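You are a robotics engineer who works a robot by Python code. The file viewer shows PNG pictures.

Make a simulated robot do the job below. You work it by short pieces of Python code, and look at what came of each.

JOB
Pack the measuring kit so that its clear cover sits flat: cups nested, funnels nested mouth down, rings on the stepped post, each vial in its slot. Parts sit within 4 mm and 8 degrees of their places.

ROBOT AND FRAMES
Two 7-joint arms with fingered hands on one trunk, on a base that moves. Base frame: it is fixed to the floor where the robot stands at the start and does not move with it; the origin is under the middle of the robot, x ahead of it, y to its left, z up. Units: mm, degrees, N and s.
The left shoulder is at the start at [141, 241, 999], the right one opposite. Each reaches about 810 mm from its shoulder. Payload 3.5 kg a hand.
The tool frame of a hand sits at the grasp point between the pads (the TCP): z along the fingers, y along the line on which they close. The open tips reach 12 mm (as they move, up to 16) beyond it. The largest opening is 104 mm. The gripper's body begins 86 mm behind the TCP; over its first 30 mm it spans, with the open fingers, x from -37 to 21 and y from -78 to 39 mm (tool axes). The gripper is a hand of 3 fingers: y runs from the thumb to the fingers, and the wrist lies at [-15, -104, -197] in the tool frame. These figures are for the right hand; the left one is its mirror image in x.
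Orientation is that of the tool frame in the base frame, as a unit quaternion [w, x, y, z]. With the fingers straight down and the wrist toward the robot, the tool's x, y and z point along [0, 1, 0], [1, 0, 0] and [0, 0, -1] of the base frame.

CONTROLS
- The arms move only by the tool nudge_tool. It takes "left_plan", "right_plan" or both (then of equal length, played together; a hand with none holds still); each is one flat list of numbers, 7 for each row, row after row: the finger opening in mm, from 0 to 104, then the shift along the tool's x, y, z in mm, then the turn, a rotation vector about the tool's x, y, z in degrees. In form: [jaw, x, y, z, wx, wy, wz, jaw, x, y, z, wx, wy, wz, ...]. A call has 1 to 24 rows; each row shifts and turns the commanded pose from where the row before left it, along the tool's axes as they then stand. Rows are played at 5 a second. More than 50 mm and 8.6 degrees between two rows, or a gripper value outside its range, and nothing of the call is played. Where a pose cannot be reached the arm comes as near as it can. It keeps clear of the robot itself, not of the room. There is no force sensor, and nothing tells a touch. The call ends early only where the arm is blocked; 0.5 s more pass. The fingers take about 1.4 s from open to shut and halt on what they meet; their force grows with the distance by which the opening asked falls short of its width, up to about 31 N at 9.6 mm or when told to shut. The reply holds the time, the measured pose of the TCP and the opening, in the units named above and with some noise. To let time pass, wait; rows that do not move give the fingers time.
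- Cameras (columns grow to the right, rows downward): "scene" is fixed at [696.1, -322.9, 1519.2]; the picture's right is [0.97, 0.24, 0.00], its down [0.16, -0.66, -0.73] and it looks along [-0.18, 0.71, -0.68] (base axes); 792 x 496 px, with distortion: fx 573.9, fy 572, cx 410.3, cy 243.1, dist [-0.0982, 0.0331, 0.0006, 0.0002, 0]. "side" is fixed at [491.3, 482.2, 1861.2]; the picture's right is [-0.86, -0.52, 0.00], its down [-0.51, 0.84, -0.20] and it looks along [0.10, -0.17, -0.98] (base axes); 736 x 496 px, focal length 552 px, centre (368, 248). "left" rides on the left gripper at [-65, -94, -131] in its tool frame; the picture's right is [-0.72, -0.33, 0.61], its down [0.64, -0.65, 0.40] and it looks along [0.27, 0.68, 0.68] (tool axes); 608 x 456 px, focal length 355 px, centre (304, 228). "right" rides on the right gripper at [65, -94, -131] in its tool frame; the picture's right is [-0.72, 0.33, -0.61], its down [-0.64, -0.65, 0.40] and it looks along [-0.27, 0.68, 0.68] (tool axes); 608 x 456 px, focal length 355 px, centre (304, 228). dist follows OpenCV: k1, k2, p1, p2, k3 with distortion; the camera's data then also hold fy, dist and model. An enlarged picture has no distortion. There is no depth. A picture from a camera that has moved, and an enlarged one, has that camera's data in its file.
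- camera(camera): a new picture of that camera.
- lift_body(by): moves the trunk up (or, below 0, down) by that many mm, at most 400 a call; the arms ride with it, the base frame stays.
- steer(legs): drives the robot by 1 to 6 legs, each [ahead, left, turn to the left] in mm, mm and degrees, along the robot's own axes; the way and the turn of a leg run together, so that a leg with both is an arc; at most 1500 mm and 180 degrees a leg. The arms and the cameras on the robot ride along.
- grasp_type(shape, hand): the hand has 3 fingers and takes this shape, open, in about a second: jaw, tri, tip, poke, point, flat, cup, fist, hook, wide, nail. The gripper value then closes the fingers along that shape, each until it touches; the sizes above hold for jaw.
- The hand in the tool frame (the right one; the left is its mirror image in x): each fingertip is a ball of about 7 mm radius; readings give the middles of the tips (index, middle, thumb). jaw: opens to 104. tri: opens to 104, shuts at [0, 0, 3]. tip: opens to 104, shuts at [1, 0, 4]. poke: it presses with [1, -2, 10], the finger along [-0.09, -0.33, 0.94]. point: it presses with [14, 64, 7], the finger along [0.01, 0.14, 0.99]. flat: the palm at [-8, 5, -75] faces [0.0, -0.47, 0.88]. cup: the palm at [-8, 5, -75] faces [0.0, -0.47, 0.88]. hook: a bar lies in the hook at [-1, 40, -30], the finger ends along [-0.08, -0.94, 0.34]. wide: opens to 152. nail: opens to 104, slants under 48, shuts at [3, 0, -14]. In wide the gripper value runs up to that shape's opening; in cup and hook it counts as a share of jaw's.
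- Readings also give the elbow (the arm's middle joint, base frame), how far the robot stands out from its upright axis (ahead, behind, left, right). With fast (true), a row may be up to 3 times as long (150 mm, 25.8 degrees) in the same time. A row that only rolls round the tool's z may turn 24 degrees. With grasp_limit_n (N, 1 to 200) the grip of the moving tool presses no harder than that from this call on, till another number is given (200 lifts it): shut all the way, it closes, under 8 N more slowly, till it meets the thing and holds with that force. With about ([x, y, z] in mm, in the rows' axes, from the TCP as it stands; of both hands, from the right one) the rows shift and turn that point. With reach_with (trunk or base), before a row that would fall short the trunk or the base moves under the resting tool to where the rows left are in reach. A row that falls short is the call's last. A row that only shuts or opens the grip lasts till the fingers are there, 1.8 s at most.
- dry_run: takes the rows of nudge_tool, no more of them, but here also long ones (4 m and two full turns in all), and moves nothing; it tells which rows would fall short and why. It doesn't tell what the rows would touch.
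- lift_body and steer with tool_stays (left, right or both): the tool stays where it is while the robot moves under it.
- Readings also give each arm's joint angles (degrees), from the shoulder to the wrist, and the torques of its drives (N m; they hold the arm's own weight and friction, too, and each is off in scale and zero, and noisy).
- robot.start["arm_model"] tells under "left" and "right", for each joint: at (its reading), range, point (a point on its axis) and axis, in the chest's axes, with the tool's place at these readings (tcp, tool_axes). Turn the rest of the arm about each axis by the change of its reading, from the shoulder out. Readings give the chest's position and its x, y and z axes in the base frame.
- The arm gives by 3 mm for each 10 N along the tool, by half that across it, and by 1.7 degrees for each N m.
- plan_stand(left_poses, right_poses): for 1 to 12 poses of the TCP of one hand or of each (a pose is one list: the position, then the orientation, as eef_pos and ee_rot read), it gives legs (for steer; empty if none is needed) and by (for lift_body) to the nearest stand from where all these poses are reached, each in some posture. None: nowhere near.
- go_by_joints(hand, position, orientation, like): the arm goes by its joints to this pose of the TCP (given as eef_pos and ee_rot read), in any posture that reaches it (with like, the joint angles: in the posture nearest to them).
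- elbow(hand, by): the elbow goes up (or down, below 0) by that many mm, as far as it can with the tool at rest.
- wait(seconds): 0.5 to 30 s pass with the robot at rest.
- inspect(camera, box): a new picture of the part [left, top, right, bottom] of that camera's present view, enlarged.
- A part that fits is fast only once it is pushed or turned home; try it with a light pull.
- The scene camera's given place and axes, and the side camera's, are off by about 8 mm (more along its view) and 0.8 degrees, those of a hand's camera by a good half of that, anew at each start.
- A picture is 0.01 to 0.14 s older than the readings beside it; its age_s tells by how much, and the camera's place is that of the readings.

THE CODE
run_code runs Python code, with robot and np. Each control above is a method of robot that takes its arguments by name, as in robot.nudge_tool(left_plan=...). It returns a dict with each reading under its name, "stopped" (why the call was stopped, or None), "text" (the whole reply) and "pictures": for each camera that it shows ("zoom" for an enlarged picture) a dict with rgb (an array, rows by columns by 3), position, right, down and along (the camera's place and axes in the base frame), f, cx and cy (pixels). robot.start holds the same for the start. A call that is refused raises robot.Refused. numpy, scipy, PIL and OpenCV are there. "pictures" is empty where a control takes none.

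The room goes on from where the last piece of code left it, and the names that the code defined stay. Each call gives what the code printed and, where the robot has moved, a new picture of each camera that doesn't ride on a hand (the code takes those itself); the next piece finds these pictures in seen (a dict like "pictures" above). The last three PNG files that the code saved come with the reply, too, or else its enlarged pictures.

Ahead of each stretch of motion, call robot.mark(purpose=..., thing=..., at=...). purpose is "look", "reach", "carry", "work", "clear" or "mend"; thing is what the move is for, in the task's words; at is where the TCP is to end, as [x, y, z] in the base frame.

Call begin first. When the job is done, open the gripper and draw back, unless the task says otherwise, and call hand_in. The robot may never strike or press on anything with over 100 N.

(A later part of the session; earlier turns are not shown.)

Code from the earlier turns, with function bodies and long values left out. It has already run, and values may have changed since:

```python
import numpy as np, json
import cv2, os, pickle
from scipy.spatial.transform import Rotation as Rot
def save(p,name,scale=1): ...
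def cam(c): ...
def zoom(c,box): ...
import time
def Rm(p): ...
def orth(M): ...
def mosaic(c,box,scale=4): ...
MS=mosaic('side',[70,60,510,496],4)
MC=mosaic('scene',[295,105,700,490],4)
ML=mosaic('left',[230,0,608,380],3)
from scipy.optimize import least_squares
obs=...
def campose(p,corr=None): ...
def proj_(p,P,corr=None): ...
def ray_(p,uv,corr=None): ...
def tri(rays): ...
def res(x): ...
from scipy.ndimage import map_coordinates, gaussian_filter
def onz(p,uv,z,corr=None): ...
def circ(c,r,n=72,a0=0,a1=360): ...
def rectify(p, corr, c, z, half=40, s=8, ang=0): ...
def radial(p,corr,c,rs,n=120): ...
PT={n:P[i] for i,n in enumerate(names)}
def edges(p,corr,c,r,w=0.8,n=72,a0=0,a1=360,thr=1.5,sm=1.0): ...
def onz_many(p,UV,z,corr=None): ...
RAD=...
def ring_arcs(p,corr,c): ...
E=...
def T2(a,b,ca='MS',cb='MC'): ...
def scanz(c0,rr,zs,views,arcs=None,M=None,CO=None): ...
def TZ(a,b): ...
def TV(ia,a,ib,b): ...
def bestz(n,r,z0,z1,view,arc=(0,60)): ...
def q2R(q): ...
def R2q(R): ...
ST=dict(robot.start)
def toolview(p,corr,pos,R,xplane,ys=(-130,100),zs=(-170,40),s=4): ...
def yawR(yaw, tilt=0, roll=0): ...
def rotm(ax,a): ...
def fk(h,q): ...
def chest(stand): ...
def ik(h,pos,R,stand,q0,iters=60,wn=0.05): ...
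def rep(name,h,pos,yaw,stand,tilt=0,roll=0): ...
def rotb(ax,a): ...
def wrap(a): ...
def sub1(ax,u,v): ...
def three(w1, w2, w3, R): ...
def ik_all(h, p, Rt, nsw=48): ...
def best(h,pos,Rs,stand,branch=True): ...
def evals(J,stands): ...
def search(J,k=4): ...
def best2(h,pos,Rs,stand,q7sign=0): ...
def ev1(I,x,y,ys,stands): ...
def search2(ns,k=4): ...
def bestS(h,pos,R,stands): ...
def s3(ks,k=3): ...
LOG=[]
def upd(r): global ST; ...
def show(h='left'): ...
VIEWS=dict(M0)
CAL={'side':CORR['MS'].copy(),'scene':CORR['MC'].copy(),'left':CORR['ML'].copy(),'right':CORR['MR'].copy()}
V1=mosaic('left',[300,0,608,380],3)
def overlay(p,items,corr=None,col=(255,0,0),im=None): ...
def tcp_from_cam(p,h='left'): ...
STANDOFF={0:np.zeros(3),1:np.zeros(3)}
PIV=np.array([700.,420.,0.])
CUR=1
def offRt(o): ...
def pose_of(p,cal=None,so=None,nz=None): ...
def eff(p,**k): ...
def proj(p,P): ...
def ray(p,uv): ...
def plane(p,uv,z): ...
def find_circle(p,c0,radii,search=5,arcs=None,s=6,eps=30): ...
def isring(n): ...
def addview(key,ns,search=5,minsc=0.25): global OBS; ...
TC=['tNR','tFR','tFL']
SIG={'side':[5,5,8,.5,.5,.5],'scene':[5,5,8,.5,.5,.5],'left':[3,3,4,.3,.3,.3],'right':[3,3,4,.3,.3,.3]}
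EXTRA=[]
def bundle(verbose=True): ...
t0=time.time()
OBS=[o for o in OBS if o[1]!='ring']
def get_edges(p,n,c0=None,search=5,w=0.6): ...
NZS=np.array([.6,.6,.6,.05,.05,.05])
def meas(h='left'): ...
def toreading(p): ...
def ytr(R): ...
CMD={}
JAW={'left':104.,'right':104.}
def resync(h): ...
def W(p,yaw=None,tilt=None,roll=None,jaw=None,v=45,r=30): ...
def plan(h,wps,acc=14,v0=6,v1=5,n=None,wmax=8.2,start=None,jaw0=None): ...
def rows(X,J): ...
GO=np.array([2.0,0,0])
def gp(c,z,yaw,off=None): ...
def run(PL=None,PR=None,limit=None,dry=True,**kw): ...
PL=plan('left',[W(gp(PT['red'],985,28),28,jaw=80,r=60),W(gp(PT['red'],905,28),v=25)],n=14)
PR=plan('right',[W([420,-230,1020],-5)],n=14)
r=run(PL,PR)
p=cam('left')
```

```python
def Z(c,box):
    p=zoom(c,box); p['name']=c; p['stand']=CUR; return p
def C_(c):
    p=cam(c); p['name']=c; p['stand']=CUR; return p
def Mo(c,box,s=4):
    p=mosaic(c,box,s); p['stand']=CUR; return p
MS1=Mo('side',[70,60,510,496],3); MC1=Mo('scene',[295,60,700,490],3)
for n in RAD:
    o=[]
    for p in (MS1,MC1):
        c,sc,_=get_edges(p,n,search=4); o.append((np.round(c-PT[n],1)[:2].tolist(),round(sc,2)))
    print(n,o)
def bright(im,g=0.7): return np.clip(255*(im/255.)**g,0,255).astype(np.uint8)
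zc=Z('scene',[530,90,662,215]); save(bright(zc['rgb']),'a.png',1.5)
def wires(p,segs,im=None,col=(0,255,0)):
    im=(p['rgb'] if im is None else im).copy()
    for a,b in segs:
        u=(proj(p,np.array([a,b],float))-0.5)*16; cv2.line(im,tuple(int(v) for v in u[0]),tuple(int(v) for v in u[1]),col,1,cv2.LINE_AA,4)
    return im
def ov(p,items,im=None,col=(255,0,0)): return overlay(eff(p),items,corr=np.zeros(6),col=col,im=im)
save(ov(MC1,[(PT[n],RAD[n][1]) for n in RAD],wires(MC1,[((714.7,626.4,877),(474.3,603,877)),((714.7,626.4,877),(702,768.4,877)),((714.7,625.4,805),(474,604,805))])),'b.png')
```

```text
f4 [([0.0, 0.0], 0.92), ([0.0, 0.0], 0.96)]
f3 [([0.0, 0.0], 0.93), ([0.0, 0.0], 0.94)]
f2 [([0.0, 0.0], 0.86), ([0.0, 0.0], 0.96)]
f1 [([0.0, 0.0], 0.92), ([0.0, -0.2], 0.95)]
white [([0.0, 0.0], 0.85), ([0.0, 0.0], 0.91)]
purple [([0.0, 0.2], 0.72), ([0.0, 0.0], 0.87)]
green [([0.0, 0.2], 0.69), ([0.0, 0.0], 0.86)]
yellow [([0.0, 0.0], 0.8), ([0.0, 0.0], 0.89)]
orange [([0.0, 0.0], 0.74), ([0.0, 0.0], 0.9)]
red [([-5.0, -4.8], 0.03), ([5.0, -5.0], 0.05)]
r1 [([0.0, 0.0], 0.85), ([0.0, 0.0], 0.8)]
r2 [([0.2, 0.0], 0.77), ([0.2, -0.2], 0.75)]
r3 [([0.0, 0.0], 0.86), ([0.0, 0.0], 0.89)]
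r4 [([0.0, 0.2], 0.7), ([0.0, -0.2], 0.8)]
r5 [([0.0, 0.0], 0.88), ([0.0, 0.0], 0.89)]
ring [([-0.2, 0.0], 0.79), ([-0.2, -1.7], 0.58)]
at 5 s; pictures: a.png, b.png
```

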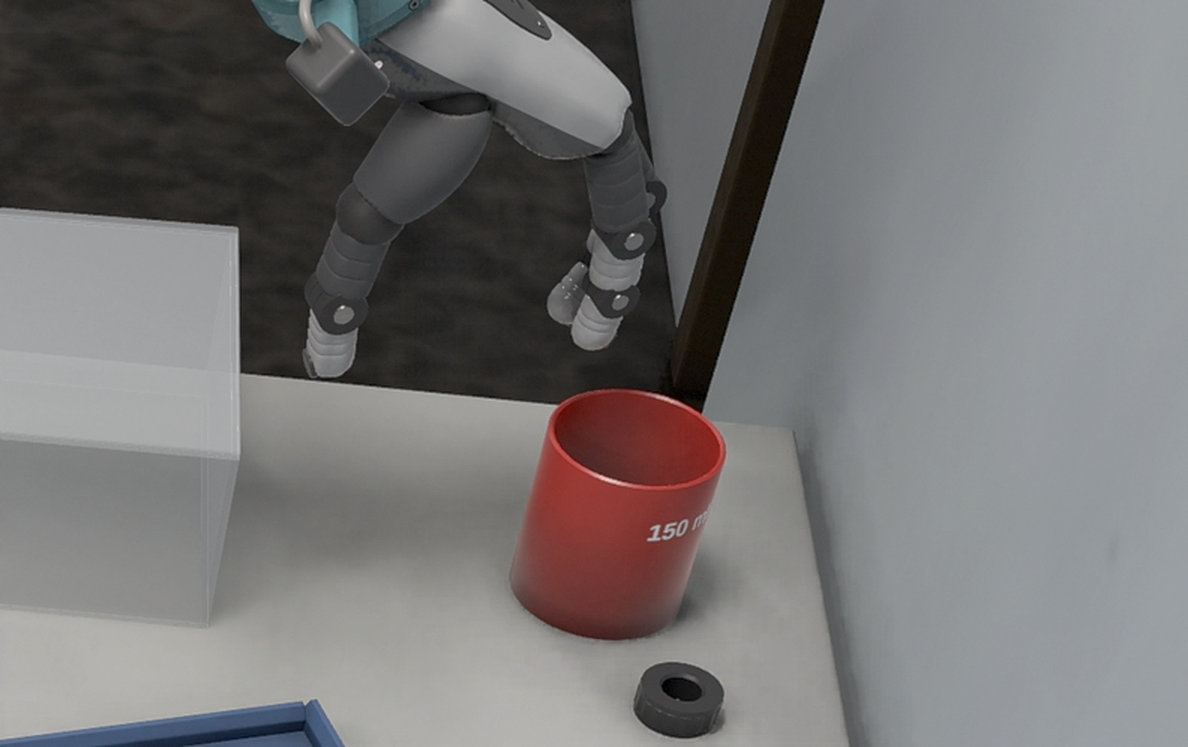

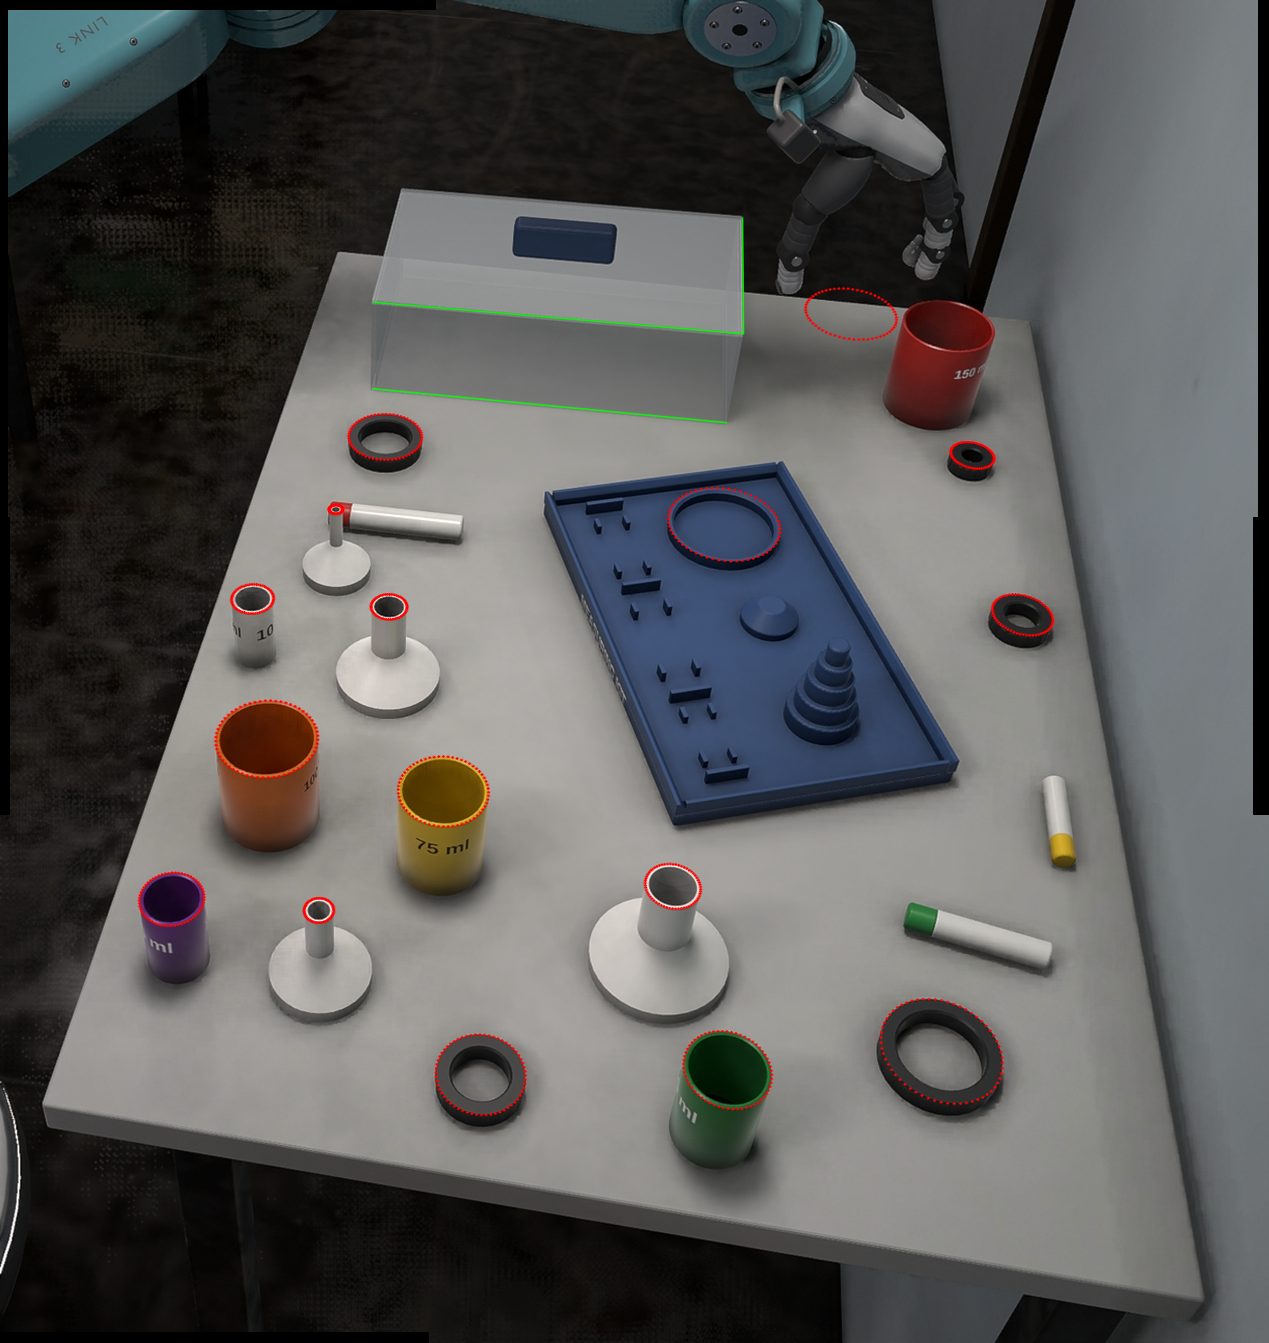

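```python
VIEWS['MS1']=MS1; VIEWS['MC1']=MC1; V2=Mo('left',[250,100,608,456],3); VIEWS['V2']=V2
RAD['red2']=list(RAD['red']); PT['red2']=plane(MC1,(946,326),PT['red'][2]); print(PT['red2'])
addview('MC1',['red2','r1','r2','r4','f1','f3','white','orange','yellow','f4','r5','green'],search=3); addview('MS1',['red2','r1','r2','r4','f1','f3','white','orange','yellow','f4','r5','green'],search=3); addview('V2',['red2','r1'],search=8)
def zsame(x,idx,Ps): return np.array([(x[idx['obj','red2']][2]-x[idx['obj','red']][2])/0.05])
EXTRA=[zsame]
bundle(); print(PT['red2'])
save(ov(V2,[(PT[n],RAD[n][1]) for n in RAD if n!='red']),'a.png')
```

```text
[843.17 680.06 868.6 ]
MC1 red2 [1.7 0.7] 0.68 [46, 47]
MC1 r1 [0. 0.] 0.8 [30, 30]
MC1 r2 [ 0.2 -0.2] 0.75 [30, 30]
MC1 r4 [ 0.  -0.2] 0.8 [29, 30]
MC1 f1 [ 0.  -0.2] 0.95 [48, 48]
MC1 f3 [0. 0.] 0.94 [48, 48]
MC1 white [0. 0.] 0.91 [48, 48]
MC1 orange [0. 0.] 0.9 [48, 48]
MC1 yellow [0. 0.] 0.89 [48, 48]
MC1 f4 [0. 0.] 0.96 [48, 48]
MC1 r5 [0. 0.] 0.89 [30, 30]
MC1 green [0. 0.] 0.86 [48, 48]
MS1 red2 [3.7 0.5] 0.43 [28, 33]
MS1 r1 [0. 0.] 0.85 [30, 30]
MS1 r2 [0.2 0. ] 0.77 [30, 30]
MS1 r4 [0.  0.2] 0.7 [30, 30]
MS1 f1 [0. 0.] 0.92 [48, 48]
MS1 f3 [0. 0.] 0.93 [48, 48]
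MS1 white [0. 0.] 0.85 [48, 48]
MS1 orange [0. 0.] 0.74 [48, 48]
MS1 yellow [0. 0.] 0.8 [48, 48]
MS1 f4 [0. 0.] 0.92 [48, 48]
MS1 r5 [0. 0.] 0.88 [30, 30]
MS1 green [0.  0.2] 0.69 [46, 47]
V2 red2 [6.2 2.5] 0.53 [48, 35]
V2 r1 [3.8 2.8] 0.82 [30, 30]
cost 196.3 7089
side [ 3.56  0.14 -2.33  0.14 -0.1  -0.06] +- [1.71 1.86 2.66 0.03 0.04 0.13]
scene [ 2.47 -4.03 -8.73  0.41  0.14  0.12] +- [2.7  2.25 3.16 0.02 0.1  0.09]
left [ 0.39  4.75 -0.95 -0.19 -0.25 -0.2 ] +- [1.77 1.51 1.92 0.08 0.07 0.09]
right [-0.54 -1.7   1.75 -0.31 -0.03  0.31] +- [1.93 1.83 2.13 0.09 0.07 0.09]
stand 0 [ 0.06  0.06 -0.  ] +- [0.96 0.96 0.05]
stand 1 [-0.42 -0.94 -0.1 ] +- [1.22 1.27 0.07]
ML [ 0.08  0.02 -0.88  0.01 -0.03 -0.04]
MR [-0.06  0.01  0.03 -0.03 -0.03  0.03]
V1 [ 0.08  0.17  0.73 -0.01  0.02 -0.01]
V1r [ 0.12  0.03 -0.04  0.03  0.02 -0.02]
V2 [-0.2  -0.22  0.07 -0.01 -0.    0.05]
red [784.31 685.87 864.88] [27.77 29.82] [1.95 1.77 2.33]
ring [723.54 507.44 816.92] [31.03 34.3 ] [1.86 1.74 2.38]
r4 [496.97 548.15 810.11] [17.36 24.38] [1.63 1.58 2.39]
r5 [858.12 164.64 810.13] [20.96 27.73] [2.27 2.24 2.39]
white [467.94 343.71 845.03] [ 9.86 11.95] [1.7  1.74 2.35]
[848.07 687.22 864.91]
at 5 s; pictures: a.png
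```

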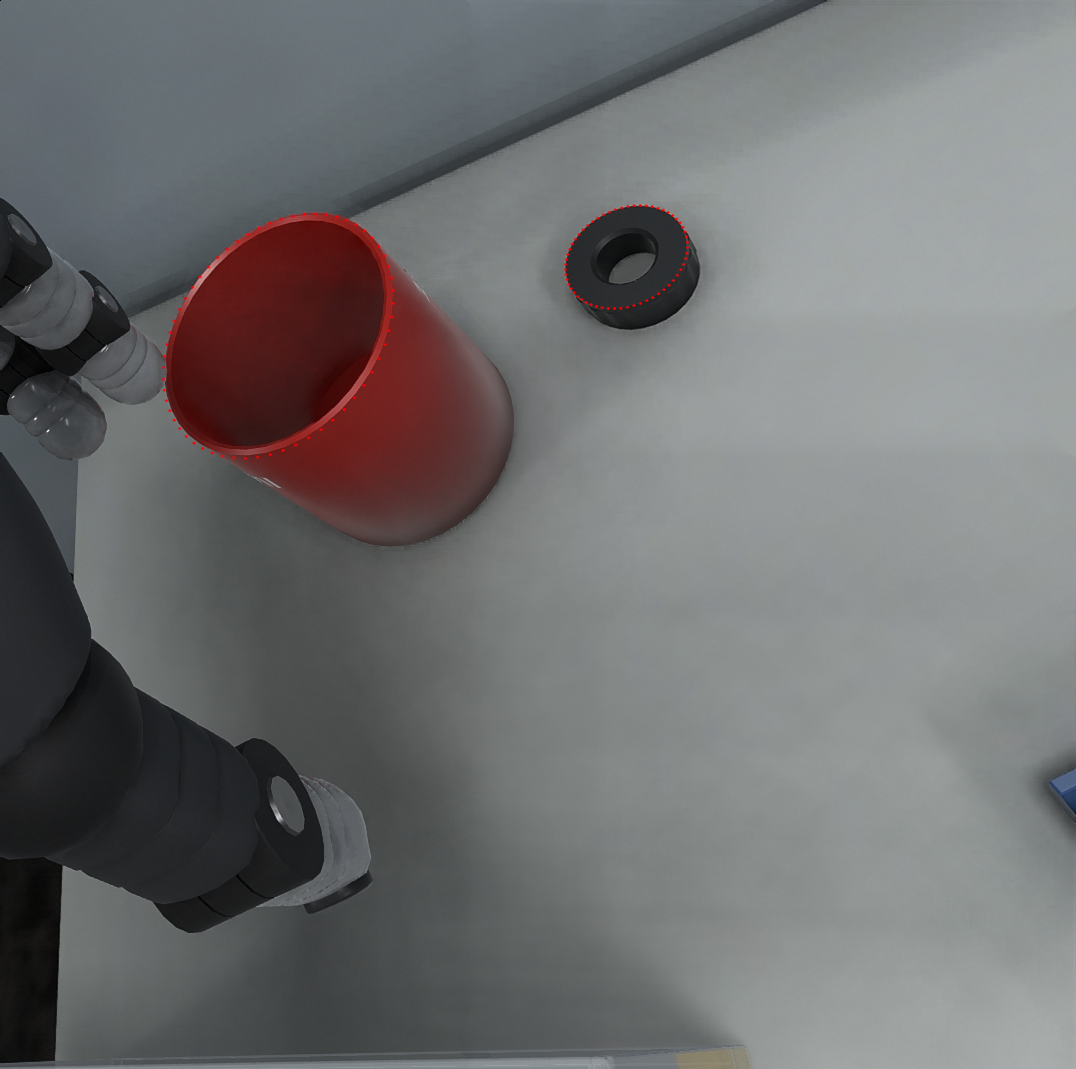

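```python
addview('MC1',['red2'],search=4); addview('MS1',['red2'],search=4); addview('V2',['red2'],search=4)
def tips(st=None,h='left',stand=None):
    st=ST if st is None else st; Rz,tz=offRt(STANDOFF[CUR if stand is None else stand])
    return (np.array(st[h+'_fingertips'])@q2R(st[h+'_ee_rot']).T+st[h+'_eef_pos'])@Rz.T+tz
def ovballs(p,Ps,r=7,im=None,col=(0,255,0)):
    im=(p['rgb'] if im is None else im).copy(); e=eff(p); t=e['position']
    for P_ in Ps:
        d=(P_-t)/np.linalg.norm(P_-t); a=np.cross(d,[0,0,1]); a/=np.linalg.norm(a); b=np.cross(d,a); th=np.linspace(0,2*np.pi,30)[:,None]
        for u in proj_(e,P_+r*(np.cos(th)*a+np.sin(th)*b))-0.5: cv2.circle(im,(int(u[0]*16),int(u[1]*16)),10,col,-1,cv2.LINE_AA,4)
    return im
zc=Z('scene',[530,110,662,193])
c=PT['red2']; items=[(c,RAD['red2'][0]),(c,RAD['red2'][1]),([c[0],c[1],c[2]-65.3],RAD['red2'][1])]
save(ov(zc,items,ovballs(zc,tips(),im=bright(zc['rgb'])),col=(255,255,0)),'a.png',1.5)
save(ov(V2,items,ovballs(V2,tips(),im=bright(V2['rgb'])),col=(255,255,0)),'b.png')
zs=Z('side',[90,320,213,403]); save(ov(zs,items,ovballs(zs,tips(),im=bright(zs['rgb'])),col=(255,255,0)),'c.png',1.5)
```

```text
MC1 red2 [-0.2  0.2] 0.67 [46, 47]
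MS1 red2 [1.7 0.2] 0.43 [29, 32]
V2 red2 [ 0.5 -0.2] 0.71 [48, 48]
at 5 s; pictures: a.png, b.png, c.png
```

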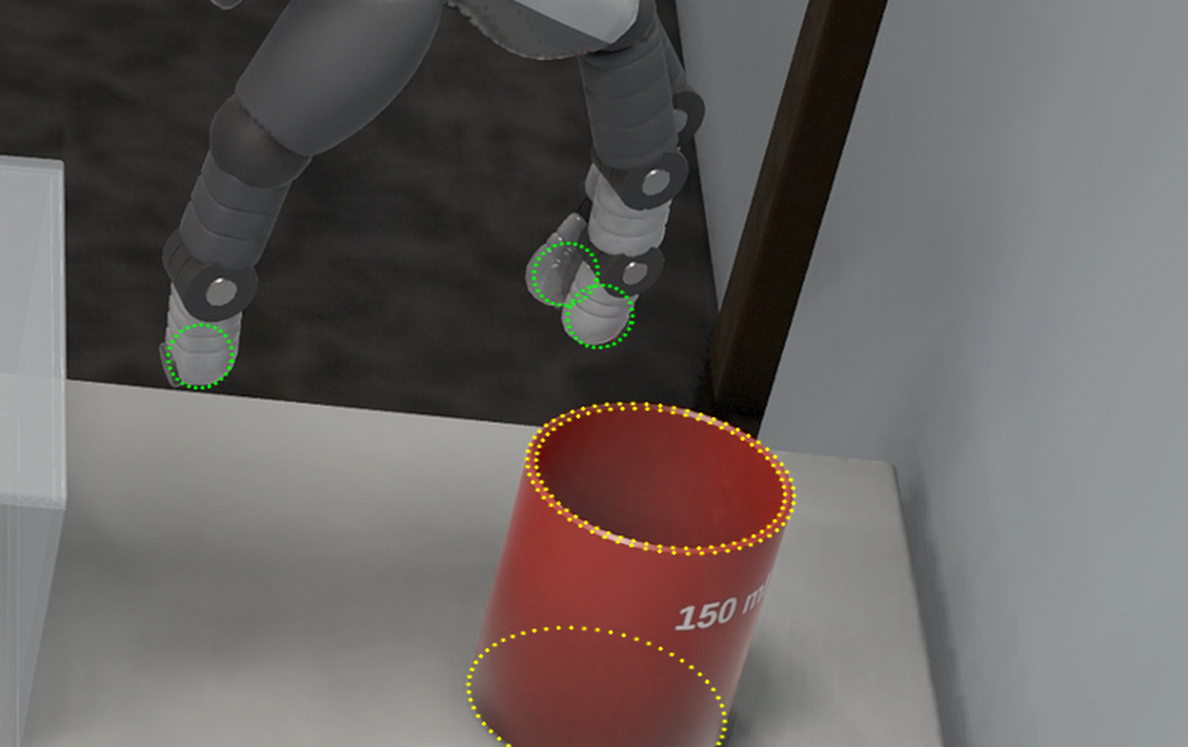

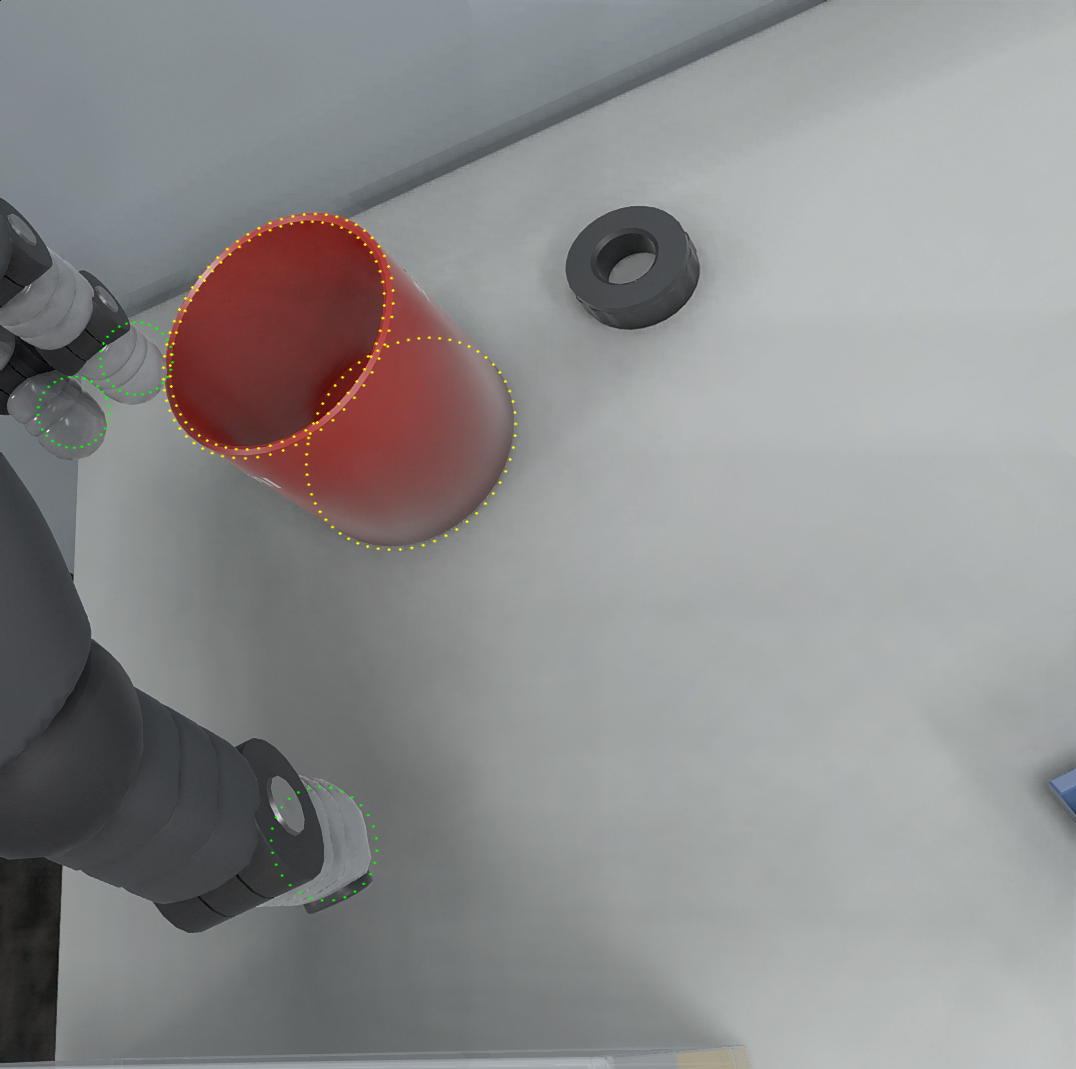

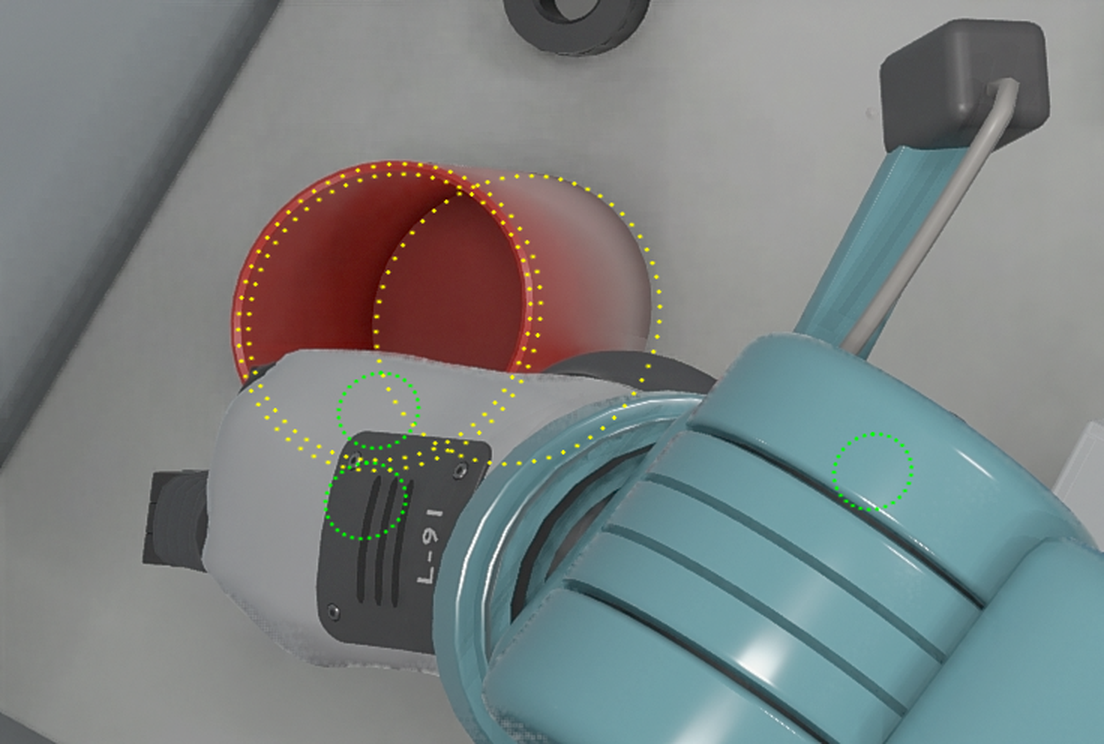

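```python
print([ (p['name'],p['age_s']) for p in (MS1,MC1,V2,zc,zs)])
r=upd(robot.wait(seconds=0.5)); show()
zc=Z('scene',[530,120,662,203]); zs=Z('side',[90,320,213,403]); V2b=Mo('left',[280,130,500,310],3)
for p in (zc,zs,V2b):
    for n in ['red2','r1']:
        c,sc,_=get_edges(p,n,search=8); print(p['name'],n,np.round(c-PT[n],1),round(sc,2),p['age_s'])
```

```text
[('side', 0.112), ('scene', 0.131), ('left', 0.12), ('scene', 0.131), ('side', 0.112)]
left t 6.0 pos [782.4, 679.7, 904.2] yaw 28.3 z [-0. -0. -1.] w 78.6 q [-33.5, 132.7, 34.8, 54.2, 105.1, -52.5, 34.0] stopped None
scene red2 [9.  0.8 0. ] 0.09 0.11
scene r1 [0.2 0.5 0. ] 0.47 0.11
side red2 [-6.5 -9.   0. ] 0.11 0.124
side r1 [ 0.2 -0.2  0. ] 0.45 0.124
left red2 [ 9.  -4.8  0. ] 0.11 0.132
left r1 [-0.2  0.3  0. ] 0.83 0.132
at 6 s; pictures: scene, side, 120_zoom.png, 121_zoom.png, 122_zoom.png
```

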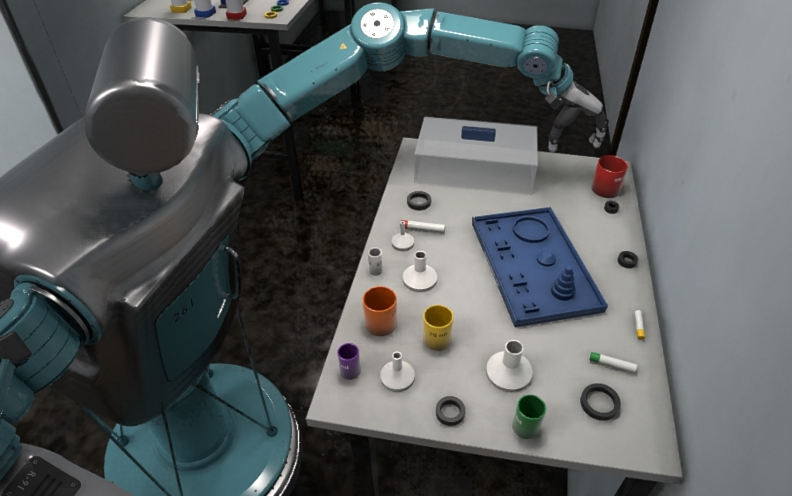

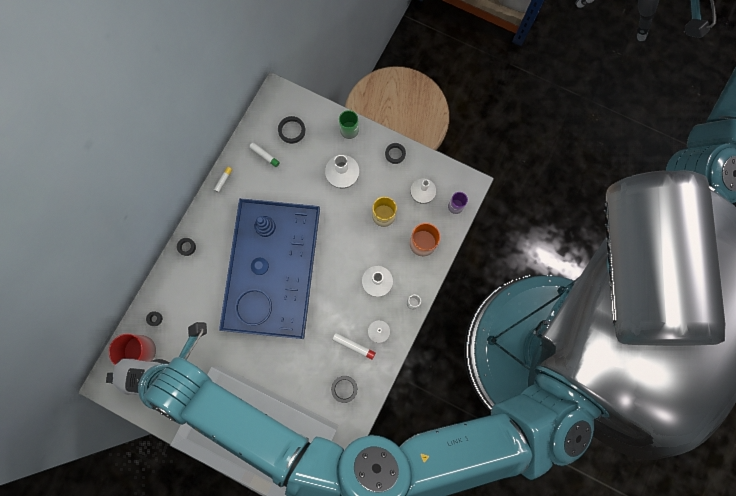

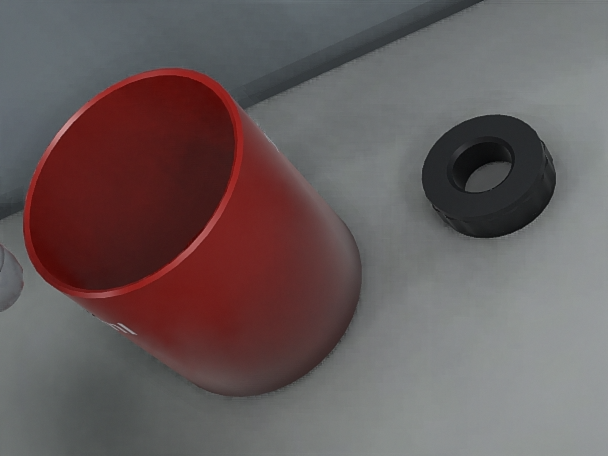

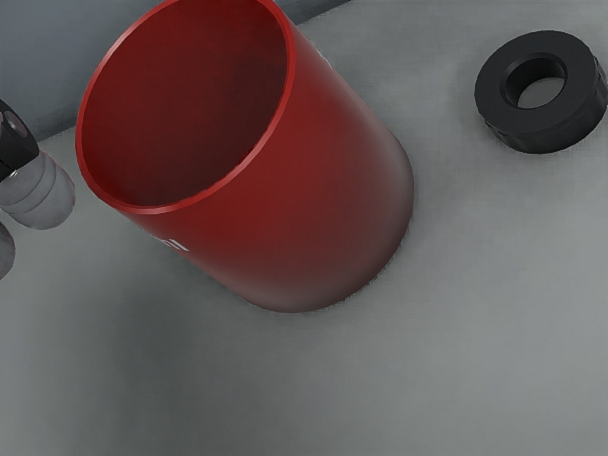

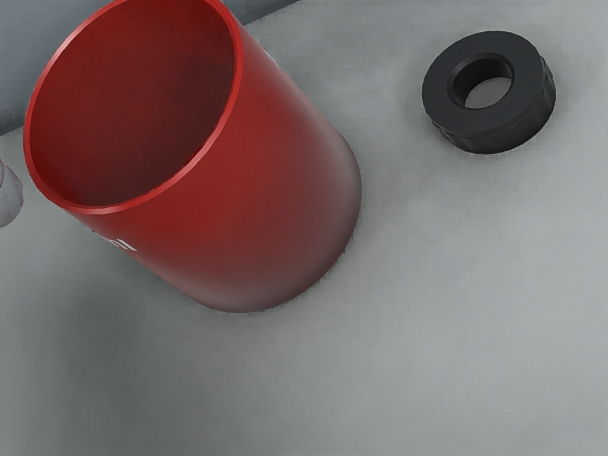

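```python
OBS=[o for o in OBS if o[1]!='red2']
PT['red2']=PT['red2']+[16,0,0]
VIEWS['V2b']=V2b; VIEWS['zc1']=zc; VIEWS['zs1']=zs
for v in ['V2b','zc1','zs1']: addview(v,['red2'],search=8)
addview('V2b',['r1'],search=2)
# fingertip balls as marks: (view, tool-frame tip, pixel)
TIPOBS=[]
def tipobs(key,st,uvs,h='left',sg=1.0):
    for i,uv in uvs.items(): TIPOBS.append((key,np.array(st[h+'_fingertips'][i]),q2R(st[h+'_ee_rot']),np.array(st[h+'_eef_pos']),np.array(uv,float),VIEWS[key]['stand'],sg))
def tipres(x,idx,Ps):
    r=[np.zeros(1)]
    for key,tt,R,p,uv,sd_,sg in TIPOBS:
        v=VIEWS[key]
        if v['name']=='left':
            Rc=Rot.from_rotvec(np.radians(x[idx['cal','left']][3:])).as_matrix(); q=Rc@(RCT@(tt-TCT)-x[idx['cal','left']][:3])
        else:
            Rz,tz=offRt(x[idx['so',sd_]]); Rv,tv=Ps[key]; q=Rv@(Rz@(R@tt+p)+tz-tv)
        r.append((q[:2]-(uv-[v['cx'],v['cy']])/v['f']*q[2])/sg)
    return np.concatenate(r)
a=[];b=[]
for p,s_ in [(ML,LOG[0] if False else robot.start),(V1,LOG[0]),(V2,LOG[1]),(V2b,LOG[2])]:
    R=q2R(s_['left_ee_rot']); a.append(R.T@(p['position']-np.array(s_['left_eef_pos']))); b.append(Rm(p)@R)
print(np.array(a)); RCT=orth(np.mean(b,0)); TCT=np.array([-65.1,-94.4,-131.4]); print(RCT)
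zt=Z('left',[225,165,326,266]); zt2=Z('left',[300,330,401,431]); zt3=Z('scene',[530,100,662,183])
VIEWS['zt']=zt; VIEWS['zt2']=zt2; VIEWS['zt3']=zt3
save(np.hstack([ovballs(z,tips(),im=bright(z['rgb'])) for z in (zt,zt2)]),'a.png')
save(ovballs(zt3,tips(),im=bright(zt3['rgb']))[100:300,100:500],'b.png',3)
print([proj(z,tips()) for z in (zt,zt2,zt3)])
```

```text
V2b red2 [0.3 0.5] 0.74 [48, 48]
zc1 red2 [0.8 0.5] 0.8 [48, 47]
zs1 red2 [0.7 0.7] 0.56 [38, 37]
V2b r1 [-0.2  0.3] 0.83 [30, 30]
[[ -65.13  -94.41 -132.5 ]
 [ -65.71  -94.67 -131.85]
 [ -62.84  -94.16 -132.41]
 [ -63.45  -94.19 -132.27]]
[[-0.72 -0.33  0.61]
 [ 0.64 -0.65  0.4 ]
 [ 0.27  0.68  0.68]]
[array([[392.63, 245.14],
       [298.16, 326.02],
       [674.08, 975.17]]), array([[  54.03, -499.76],
       [ -40.44, -418.88],
       [ 335.48,  230.27]]), array([[399.33, 270.18],
       [376.51, 242.19],
       [132.91, 296.38]])]
at 6 s; pictures: a.png, b.png
```

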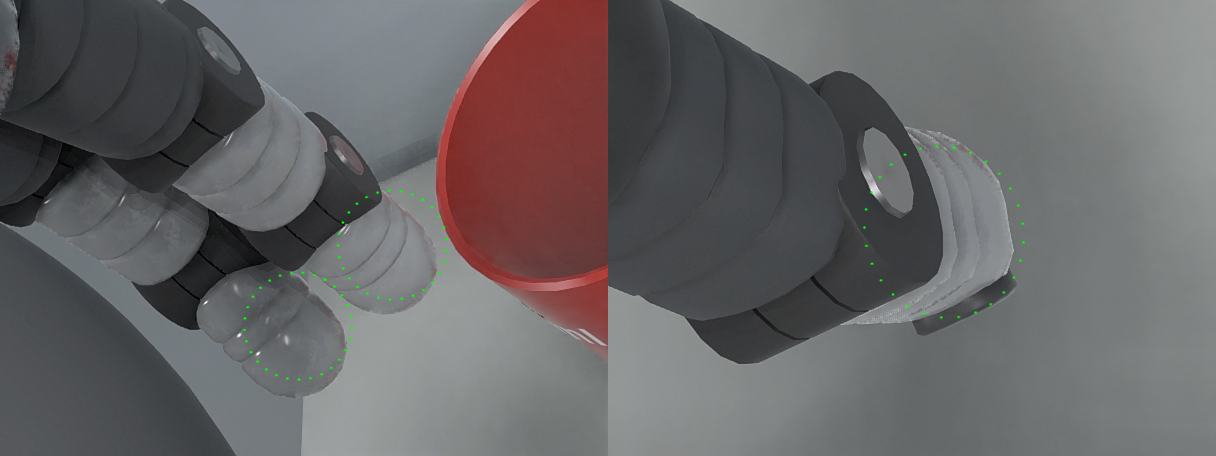

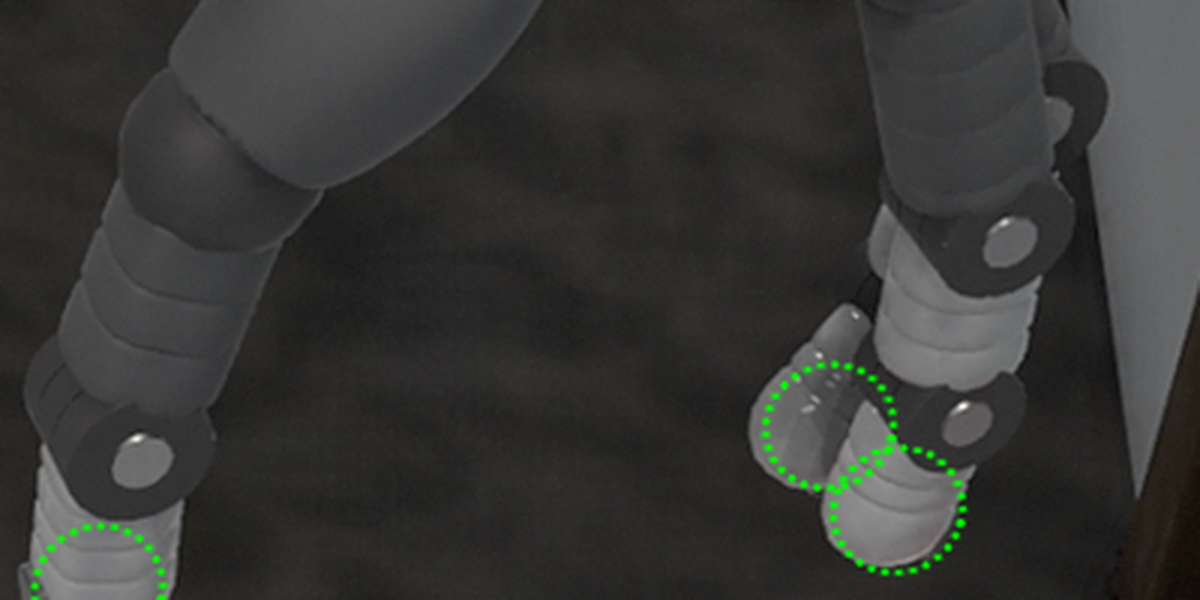

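```python
def tool_from(Rv,tv,cal):
    Rc=Rot.from_rotvec(np.radians(cal[3:])).as_matrix(); Rt=(RCT.T@Rc.T@Rv).T
    return tv-Rt@(TCT+RCT.T@cal[:3]),Rt
def toolpose(p): return tool_from(*pose_of(p),CAL['left'])
TIPOBS=[]
def tipobs(key,handview,st,uvs,sg=1.0):
    for i,uv in uvs.items(): TIPOBS.append((key,handview,np.array(st['left_fingertips'][i]),np.array(uv,float),sg))
def tipres(x,idx,Ps):
    r=[np.zeros(1)]
    for key,hv_,tt,uv,sg in TIPOBS:
        v=VIEWS[key]; p,R=tool_from(*Ps[hv_],x[idx['cal','left']])
        Rv,tv=Ps[hv_] if v['name']=='left' else campose(v,x[idx['cal',v['name']]])
        q=Rv@(R@tt+p-tv); r.append((q[:2]-(uv-[v['cx'],v['cy']])/v['f']*q[2])/sg)
    return np.concatenate(r)
tipobs('zt','V2b',ST,{0:(382,260),1:(294,345)},0.7); tipobs('zt2','V2b',ST,{2:(322,228)},1.0)
tipobs('zt3','V2b',ST,{0:(100+890/3,100+506/3),1:(100+815/3,100+428/3),2:(133.5,295)},1.0)
EXTRA=[zsame,tipres]
bundle(); print(PT['red2'])
for v,l in [('ML',robot.start),('V1',LOG[0]),('V2',LOG[1]),('V2b',LOG[2])]:
    p,R=toolpose(VIEWS[v]); Rz,tz=offRt(STANDOFF[VIEWS[v]['stand']]); print(v,p,ytr(R),p-(Rz@l['left_eef_pos']+tz),ytr(Rz@q2R(l['left_ee_rot'])))
c=PT['red2']
for yw in (28,10,0,-20):
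    for tl in (0,8):
        t=robot.dry_run(left_plan=rows(*plan('left',[W(gp(c,900,yw),yw,tl),W(gp(c,850,yw))])))['text']; print(yw,tl,t[:330].replace('\n',' | '))
```

```text
cost 174.3 7197
side [ 4.66 -1.09 -5.67  0.17 -0.09 -0.12] +- [1.4  1.29 1.85 0.03 0.04 0.11]
scene [  0.83  -5.23 -11.74   0.41   0.09   0.09] +- [2.08 0.97 2.18 0.02 0.09 0.08]
left [-0.48  3.89 -3.74 -0.22 -0.26 -0.28] +- [0.4  0.46 1.1  0.08 0.06 0.08]
right [ 1.24 -1.27 -0.41 -0.29 -0.05  0.27] +- [1.11 0.95 1.12 0.08 0.06 0.08]
stand 0 [ 0.13  0.14 -0.  ] +- [0.95 0.96 0.05]
stand 1 [ 0.04 -0.85 -0.11] +- [1.19 1.22 0.07]
ML [ 0.1   0.04 -1.13  0.01 -0.03 -0.01]
MR [-0.05  0.01  0.04 -0.03 -0.03  0.02]
V1 [ 0.06  0.14  0.59 -0.01  0.02  0.01]
V1r [ 0.09 -0.02  0.02  0.02  0.03 -0.01]
V2 [ 0.07 -0.   -0.05  0.   -0.   -0.  ]
V2b [-0.23 -0.12  0.4  -0.    0.   -0.  ]
red [784.43 685.42 866.96] [27.82 29.87] [1.41 1.45 0.85]
ring [723.37 506.75 819.01] [31.06 34.35] [1.29 1.34 0.88]
r4 [496.55 547.77 812.16] [17.38 24.41] [1.21 1.23 0.88]
r5 [857.73 163.37 812.2 ] [20.98 27.77] [1.52 1.58 0.89]
white [467.25 343.05 847.1 ] [ 9.88 11.97] [1.21 1.23 0.86]
[865.14 687.29 866.96]
ML [ 392.84  409.79 1041.3 ] [-0.13  0.07  0.01] [ 0.31 -0.05  0.1 ] [-0.08 -0.    0.  ]
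V1 [ 466.58  563.86 1041.61] [-4.99  0.04  0.04] [-0.04 -0.44  1.21] [-5.06 -0.08  0.08]
V2 [782.2  680.27 904.99] [28.23 -0.18  0.03] [-0.84  1.78  0.69] [28.29 -0.06  0.1 ]
V2b [781.78 680.24 905.43] [28.24 -0.18  0.03] [-1.16  1.56  1.23] [28.2  -0.1  -0.06]
28 0 left hand would fall short: row 3, 4 (row 3: joint 2 at its end (1 is at the shoulder); short by 19.0 mm and 0.0 degrees; no clear posture reaches the last pose from here; it does with the base 100.0 mm ahead and 0.0 to the left; it does with the tool turned by [14.0, -26.0, 0.0] degrees about the base axes; with reach_with the 
28 8 left hand would fall short: row 4 (row 4: joint 2 at its end (1 is at the shoulder); short by 11.0 mm and 1.0 degrees; the last pose is in reach with the trunk moved by -50.0 mm; with reach_with the robot looks for a place from which the rows are in reach) | left fingertips at the last pose, as now bent (base frame): [[910.0, 706.
10 0 left hand would fall short: row 3, 4 (row 3: joint 2 at its end (1 is at the shoulder); short by 21.0 mm and 4.0 degrees; no clear posture reaches the last pose from here; it does with the base 100.0 mm ahead and 0.0 to the left; it does with the tool turned by [5.0, -30.0, 0.0] degrees about the base axes; with reach_with the r
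10 8 left hand would fall short: row 4 (row 4: the arm is stretched; short by 28.0 mm and 5.0 degrees; the last pose is in reach with the trunk moved by -50.0 mm; with reach_with the robot looks for a place from which the rows are in reach) | left fingertips at the last pose, as now bent (base frame): [[913.0, 691.0, 853.0], [910.0, 70
0 0 left hand would fall short: row 3, 4 (row 3: joint 2 at its end (1 is at the shoulder); short by 20.0 mm and 6.0 degrees; no clear posture reaches the last pose from here; it does with the base 71.0 mm ahead and 71.0 to the left; with reach_with the robot looks for a place from which the rows are in reach) | left fingertips at the
0 8 left hand would fall short: row 4, 5 (row 4: the arm is stretched; short by 13.0 mm and 4.0 degrees; the last pose is in reach with the trunk moved by -100.0 mm; with reach_with the robot looks for a place from which the rows are in reach) | left fingertips at the last pose, as now bent (base frame): [[912.0, 683.0, 853.0], [912.0
-20 0 left hand would fall short: row 4, 5, 6, 7 (row 4: the arm is stretched; short by 12.0 mm and 7.0 degrees; no clear posture reaches the last pose from here; it does with the base 200.0 mm ahead and 0.0 to the left; with reach_with the robot looks for a place from which the rows are in reach) | left fingertips at the last pose, as 
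-20 8 left hand would fall short: row 5, 6, 7 (row 5: the arm is stretched; short by 12.0 mm and 7.0 degrees; no clear posture reaches the last pose from here; it does with the base 71.0 mm ahead and 71.0 to the left; with reach_with the robot looks for a place from which the rows are in reach) | left fingertips at the last pose, as now
at 6 s; pictures: scene, side
```

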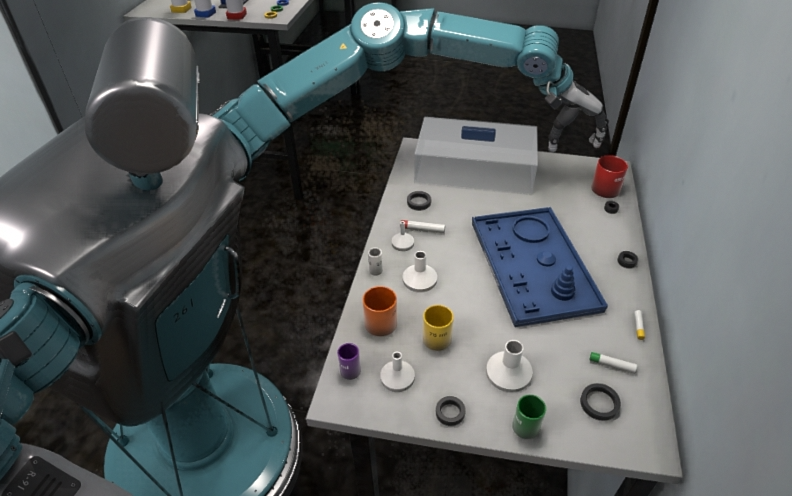

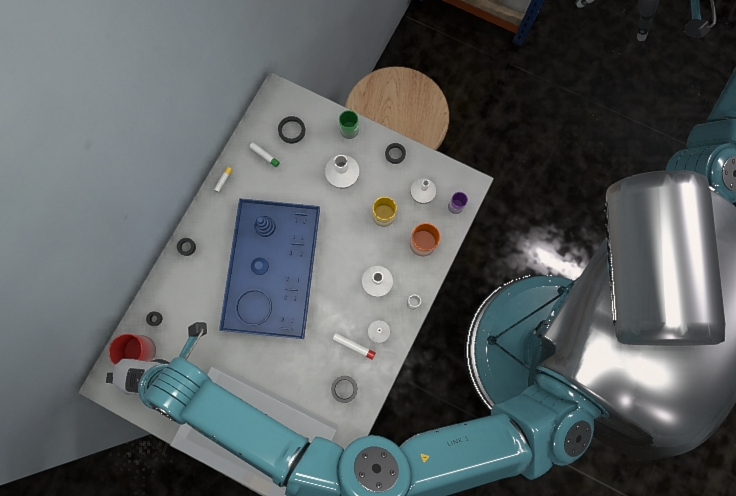

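```python
def dry(poses,h='left',verbose=True):
    X=[CMD[h]]+[np.r_[p,np.zeros(6-len(p))] for p in poses]
    t=robot.dry_run(**{h+'_plan':rows(np.array(X,float),[JAW[h]]*len(poses))})['text']
    if verbose: print(t.split('\n')[0][:700])
    return t
tr=(723,507,950,-10)
for nm,pp in dict(orange=(510,230,-80),yellow=(604,221,-60),green=(756,102,-25),purple=(492,132,-90),white=(468,343,-95),f4=(722,187,-45)).items():
    print(nm,end=': '); dry([tr,(pp[0],pp[1],950,pp[2]),(pp[0],pp[1],850,pp[2]),(pp[0],pp[1],950,pp[2]),tr])
print(robot.plan_stand(left_poses=[list(toreading(gp(PT['red2'],850,40)))+R2q(yawR(40))])['text'])
for n in TC: print(n,PT[n])
def T2n(a,b): 
    return tri([ray(MS,a),ray(MC,b)])
print('wall',T2n((222,628),(1594,325)))
```

```text
orange: every row is in reach
yellow: every row is in reach
green: left hand would fall short: row 2, 3, 4, 5 (row 2: joint 2 at its end (1 is at the shoulder); short by 183.0 mm and 7.0 degrees; another posture of the arm reaches the last pose; with reach_with the robot looks for a place from which the rows are in reach)
purple: left hand would fall short: row 2, 3, 4 (row 2: joint 2 at its end (1 is at the shoulder); short by 32.0 mm and 6.0 degrees; another posture of the arm reaches the last pose; with reach_with the robot looks for a place from which the rows are in reach)
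white: every row is in reach
f4: left hand would fall short: row 2, 3, 4, 5 (row 2: joint 2 at its end (1 is at the shoulder); short by 69.0 mm and 8.0 degrees; another posture of the arm reaches the last pose; with reach_with the robot looks for a place from which the rows are in reach)
legs: [[150.0, 75.0, 0.0]]
by: 0.0
tNR [454.57  40.36 801.79]
tFR [969.05  74.4  801.23]
tFL [920.5  808.19 801.5 ]
wall [948.62 486.68 983.17]
at 6 s; pictures: scene, side
```

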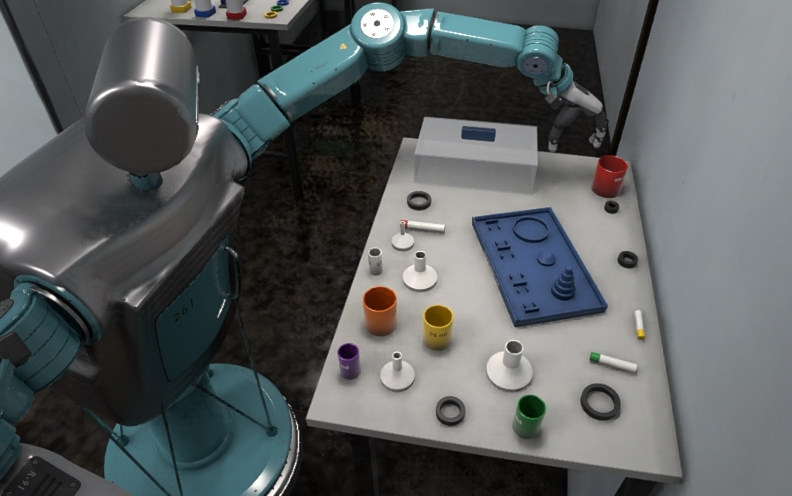

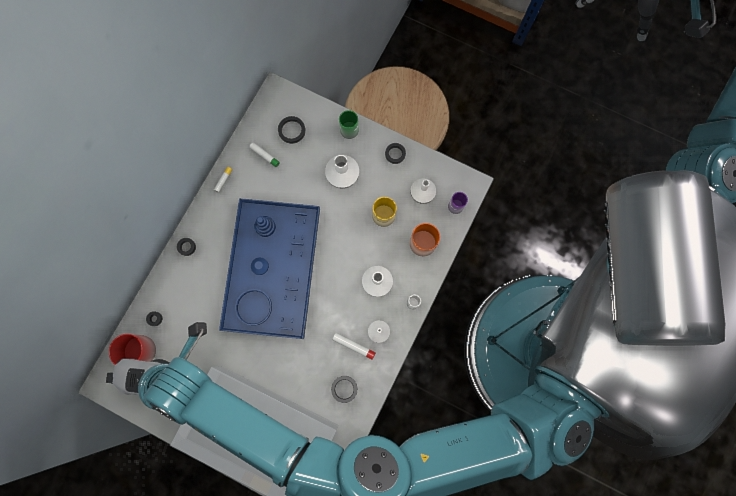

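```python
def bestB(h,pos,R,stand,neg):
    tc,Rc=chest(stand); p=((np.array(pos,float)-tc)@Rc)[None]; Rt=(Rc.T@R)[None]
    Q,m,EL,W_,d,dm=ik_all(h,p,Rt,180); Q=Q[0]; m=m[0].copy(); m[:,3]=np.minimum(m[:,3],(dm-d[0])*0.8); mm=m.min(1)
    mm=np.where(Q[:,5]<0,mm,-99); mm=np.where((Q[:,1]>90) if neg else (Q[:,1]<90),mm,-99); k=mm.argmax(); return round(mm[k]),np.round(Q[k])
c=PT['red2']
for dx,dy in [(60,0),(65,20),(65,50),(80,0),(80,30),(100,0),(100,40)]:
    print(dx,dy,[(yw,)+bestB('left',gp(c,z,yw),yawR(yw),(40+dx,188+dy,-5),True) for yw,z in [(30,850),(45,850),(45,900)]])
```

```text
60 0 [(30, 15, array([-51., 132.,  56.,  44.,  94., -54.,  34.])), (45, 12, array([-54., 135.,  62.,  42.,  81., -62.,  51.])), (45, 10, array([-55., 137.,  78.,  36.,  72., -71.,  45.]))]
65 20 [(30, 17, array([-49., 130.,  57.,  52.,  88., -55.,  41.])), (45, 13, array([-52., 134.,  61.,  49.,  79., -64.,  58.])), (45, 13, array([-53., 134.,  75.,  45.,  72., -72.,  51.]))]
65 50 [(30, 17, array([-49., 130.,  59.,  58.,  83., -57.,  47.])), (45, 13, array([-52., 134.,  64.,  55.,  75., -67.,  63.])), (45, 13, array([-53., 134.,  75.,  51.,  70., -75.,  57.]))]
80 0 [(30, 20, array([-46., 127.,  51.,  55.,  90., -53.,  40.])), (45, 17, array([-49., 130.,  56.,  53.,  81., -62.,  57.])), (45, 16, array([-49., 131.,  68.,  49.,  76., -70.,  52.]))]
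80 30 [(30, 20, array([-45., 127.,  54.,  61.,  85., -56.,  47.])), (45, 17, array([-49., 130.,  58.,  59.,  77., -65.,  63.])), (45, 17, array([-49., 130.,  70.,  55.,  72., -73.,  57.]))]
100 0 [(30, 24, array([-42., 122.,  50.,  64.,  85., -54.,  44.])), (45, 21, array([-44., 126.,  52.,  62.,  78., -63.,  62.])), (45, 21, array([-43., 126.,  62.,  59.,  76., -71.,  56.]))]
100 40 [(30, 24, array([-42., 123.,  53.,  71.,  80., -58.,  53.])), (45, 20, array([-44., 127.,  55.,  69.,  75., -66.,  69.])), (45, 20, array([-44., 127.,  65.,  66.,  73., -74.,  63.]))]
at 6 s; pictures: none, as the robot has not moved
```

```python
def steer(legs,**kw):
    global CUR
    old={h:(np.array(ST[h+'_eef_pos']),q2R(ST[h+'_ee_rot'])) for h in('left','right')}
    r=upd(robot.steer(legs=legs,**kw))
    STANDOFF[CUR+1]=STANDOFF[CUR].copy(); CUR+=1
    for h in('left','right'):
        t=CMD[h][4:].copy(); y0=CMD[h][3]; resync(h); CMD[h][4:]=t; CMD[h][3]=y0+wrap(CMD[h][3]-y0)
    print('stand',ST['robot x, y, heading'],'chest',ST['chest position'],'t',ST['clock'],'stopped',r['stopped']); show(); return r
robot.mark(purpose='reach',thing='red cup (largest), at its new place',at=[865,687,850])
steer([[60,12,0]])
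def look(box=None,s=2):
    p=Mo('left',box or [200,60,608,456],s); return p
V3=look(); VIEWS['V3']=V3
for n in ['red2','r1']:
    c,sc,_=get_edges(V3,n,search=8); print(n,np.round(c-PT[n],1),round(sc,2))
save(ov(V3,[(PT[n],RAD[n][1]) for n in RAD if n!='red']),'a.png')
```

```text
stand [100.4, 197.6, -4.8] chest [222.7, 184.5, 1007.1] t 7.2 stopped None
left t 7.2 pos [843.0, 686.2, 904.6] yaw 28.3 z [-0. -0. -1.] w 78.6 q [-33.5, 132.7, 34.8, 54.2, 105.1, -52.5, 34.0] stopped None
red2 [ 1.5 -0.5  0. ] 0.64
r1 [1.5 0.  0. ] 0.85
at 7 s; pictures: scene, side, a.png
```

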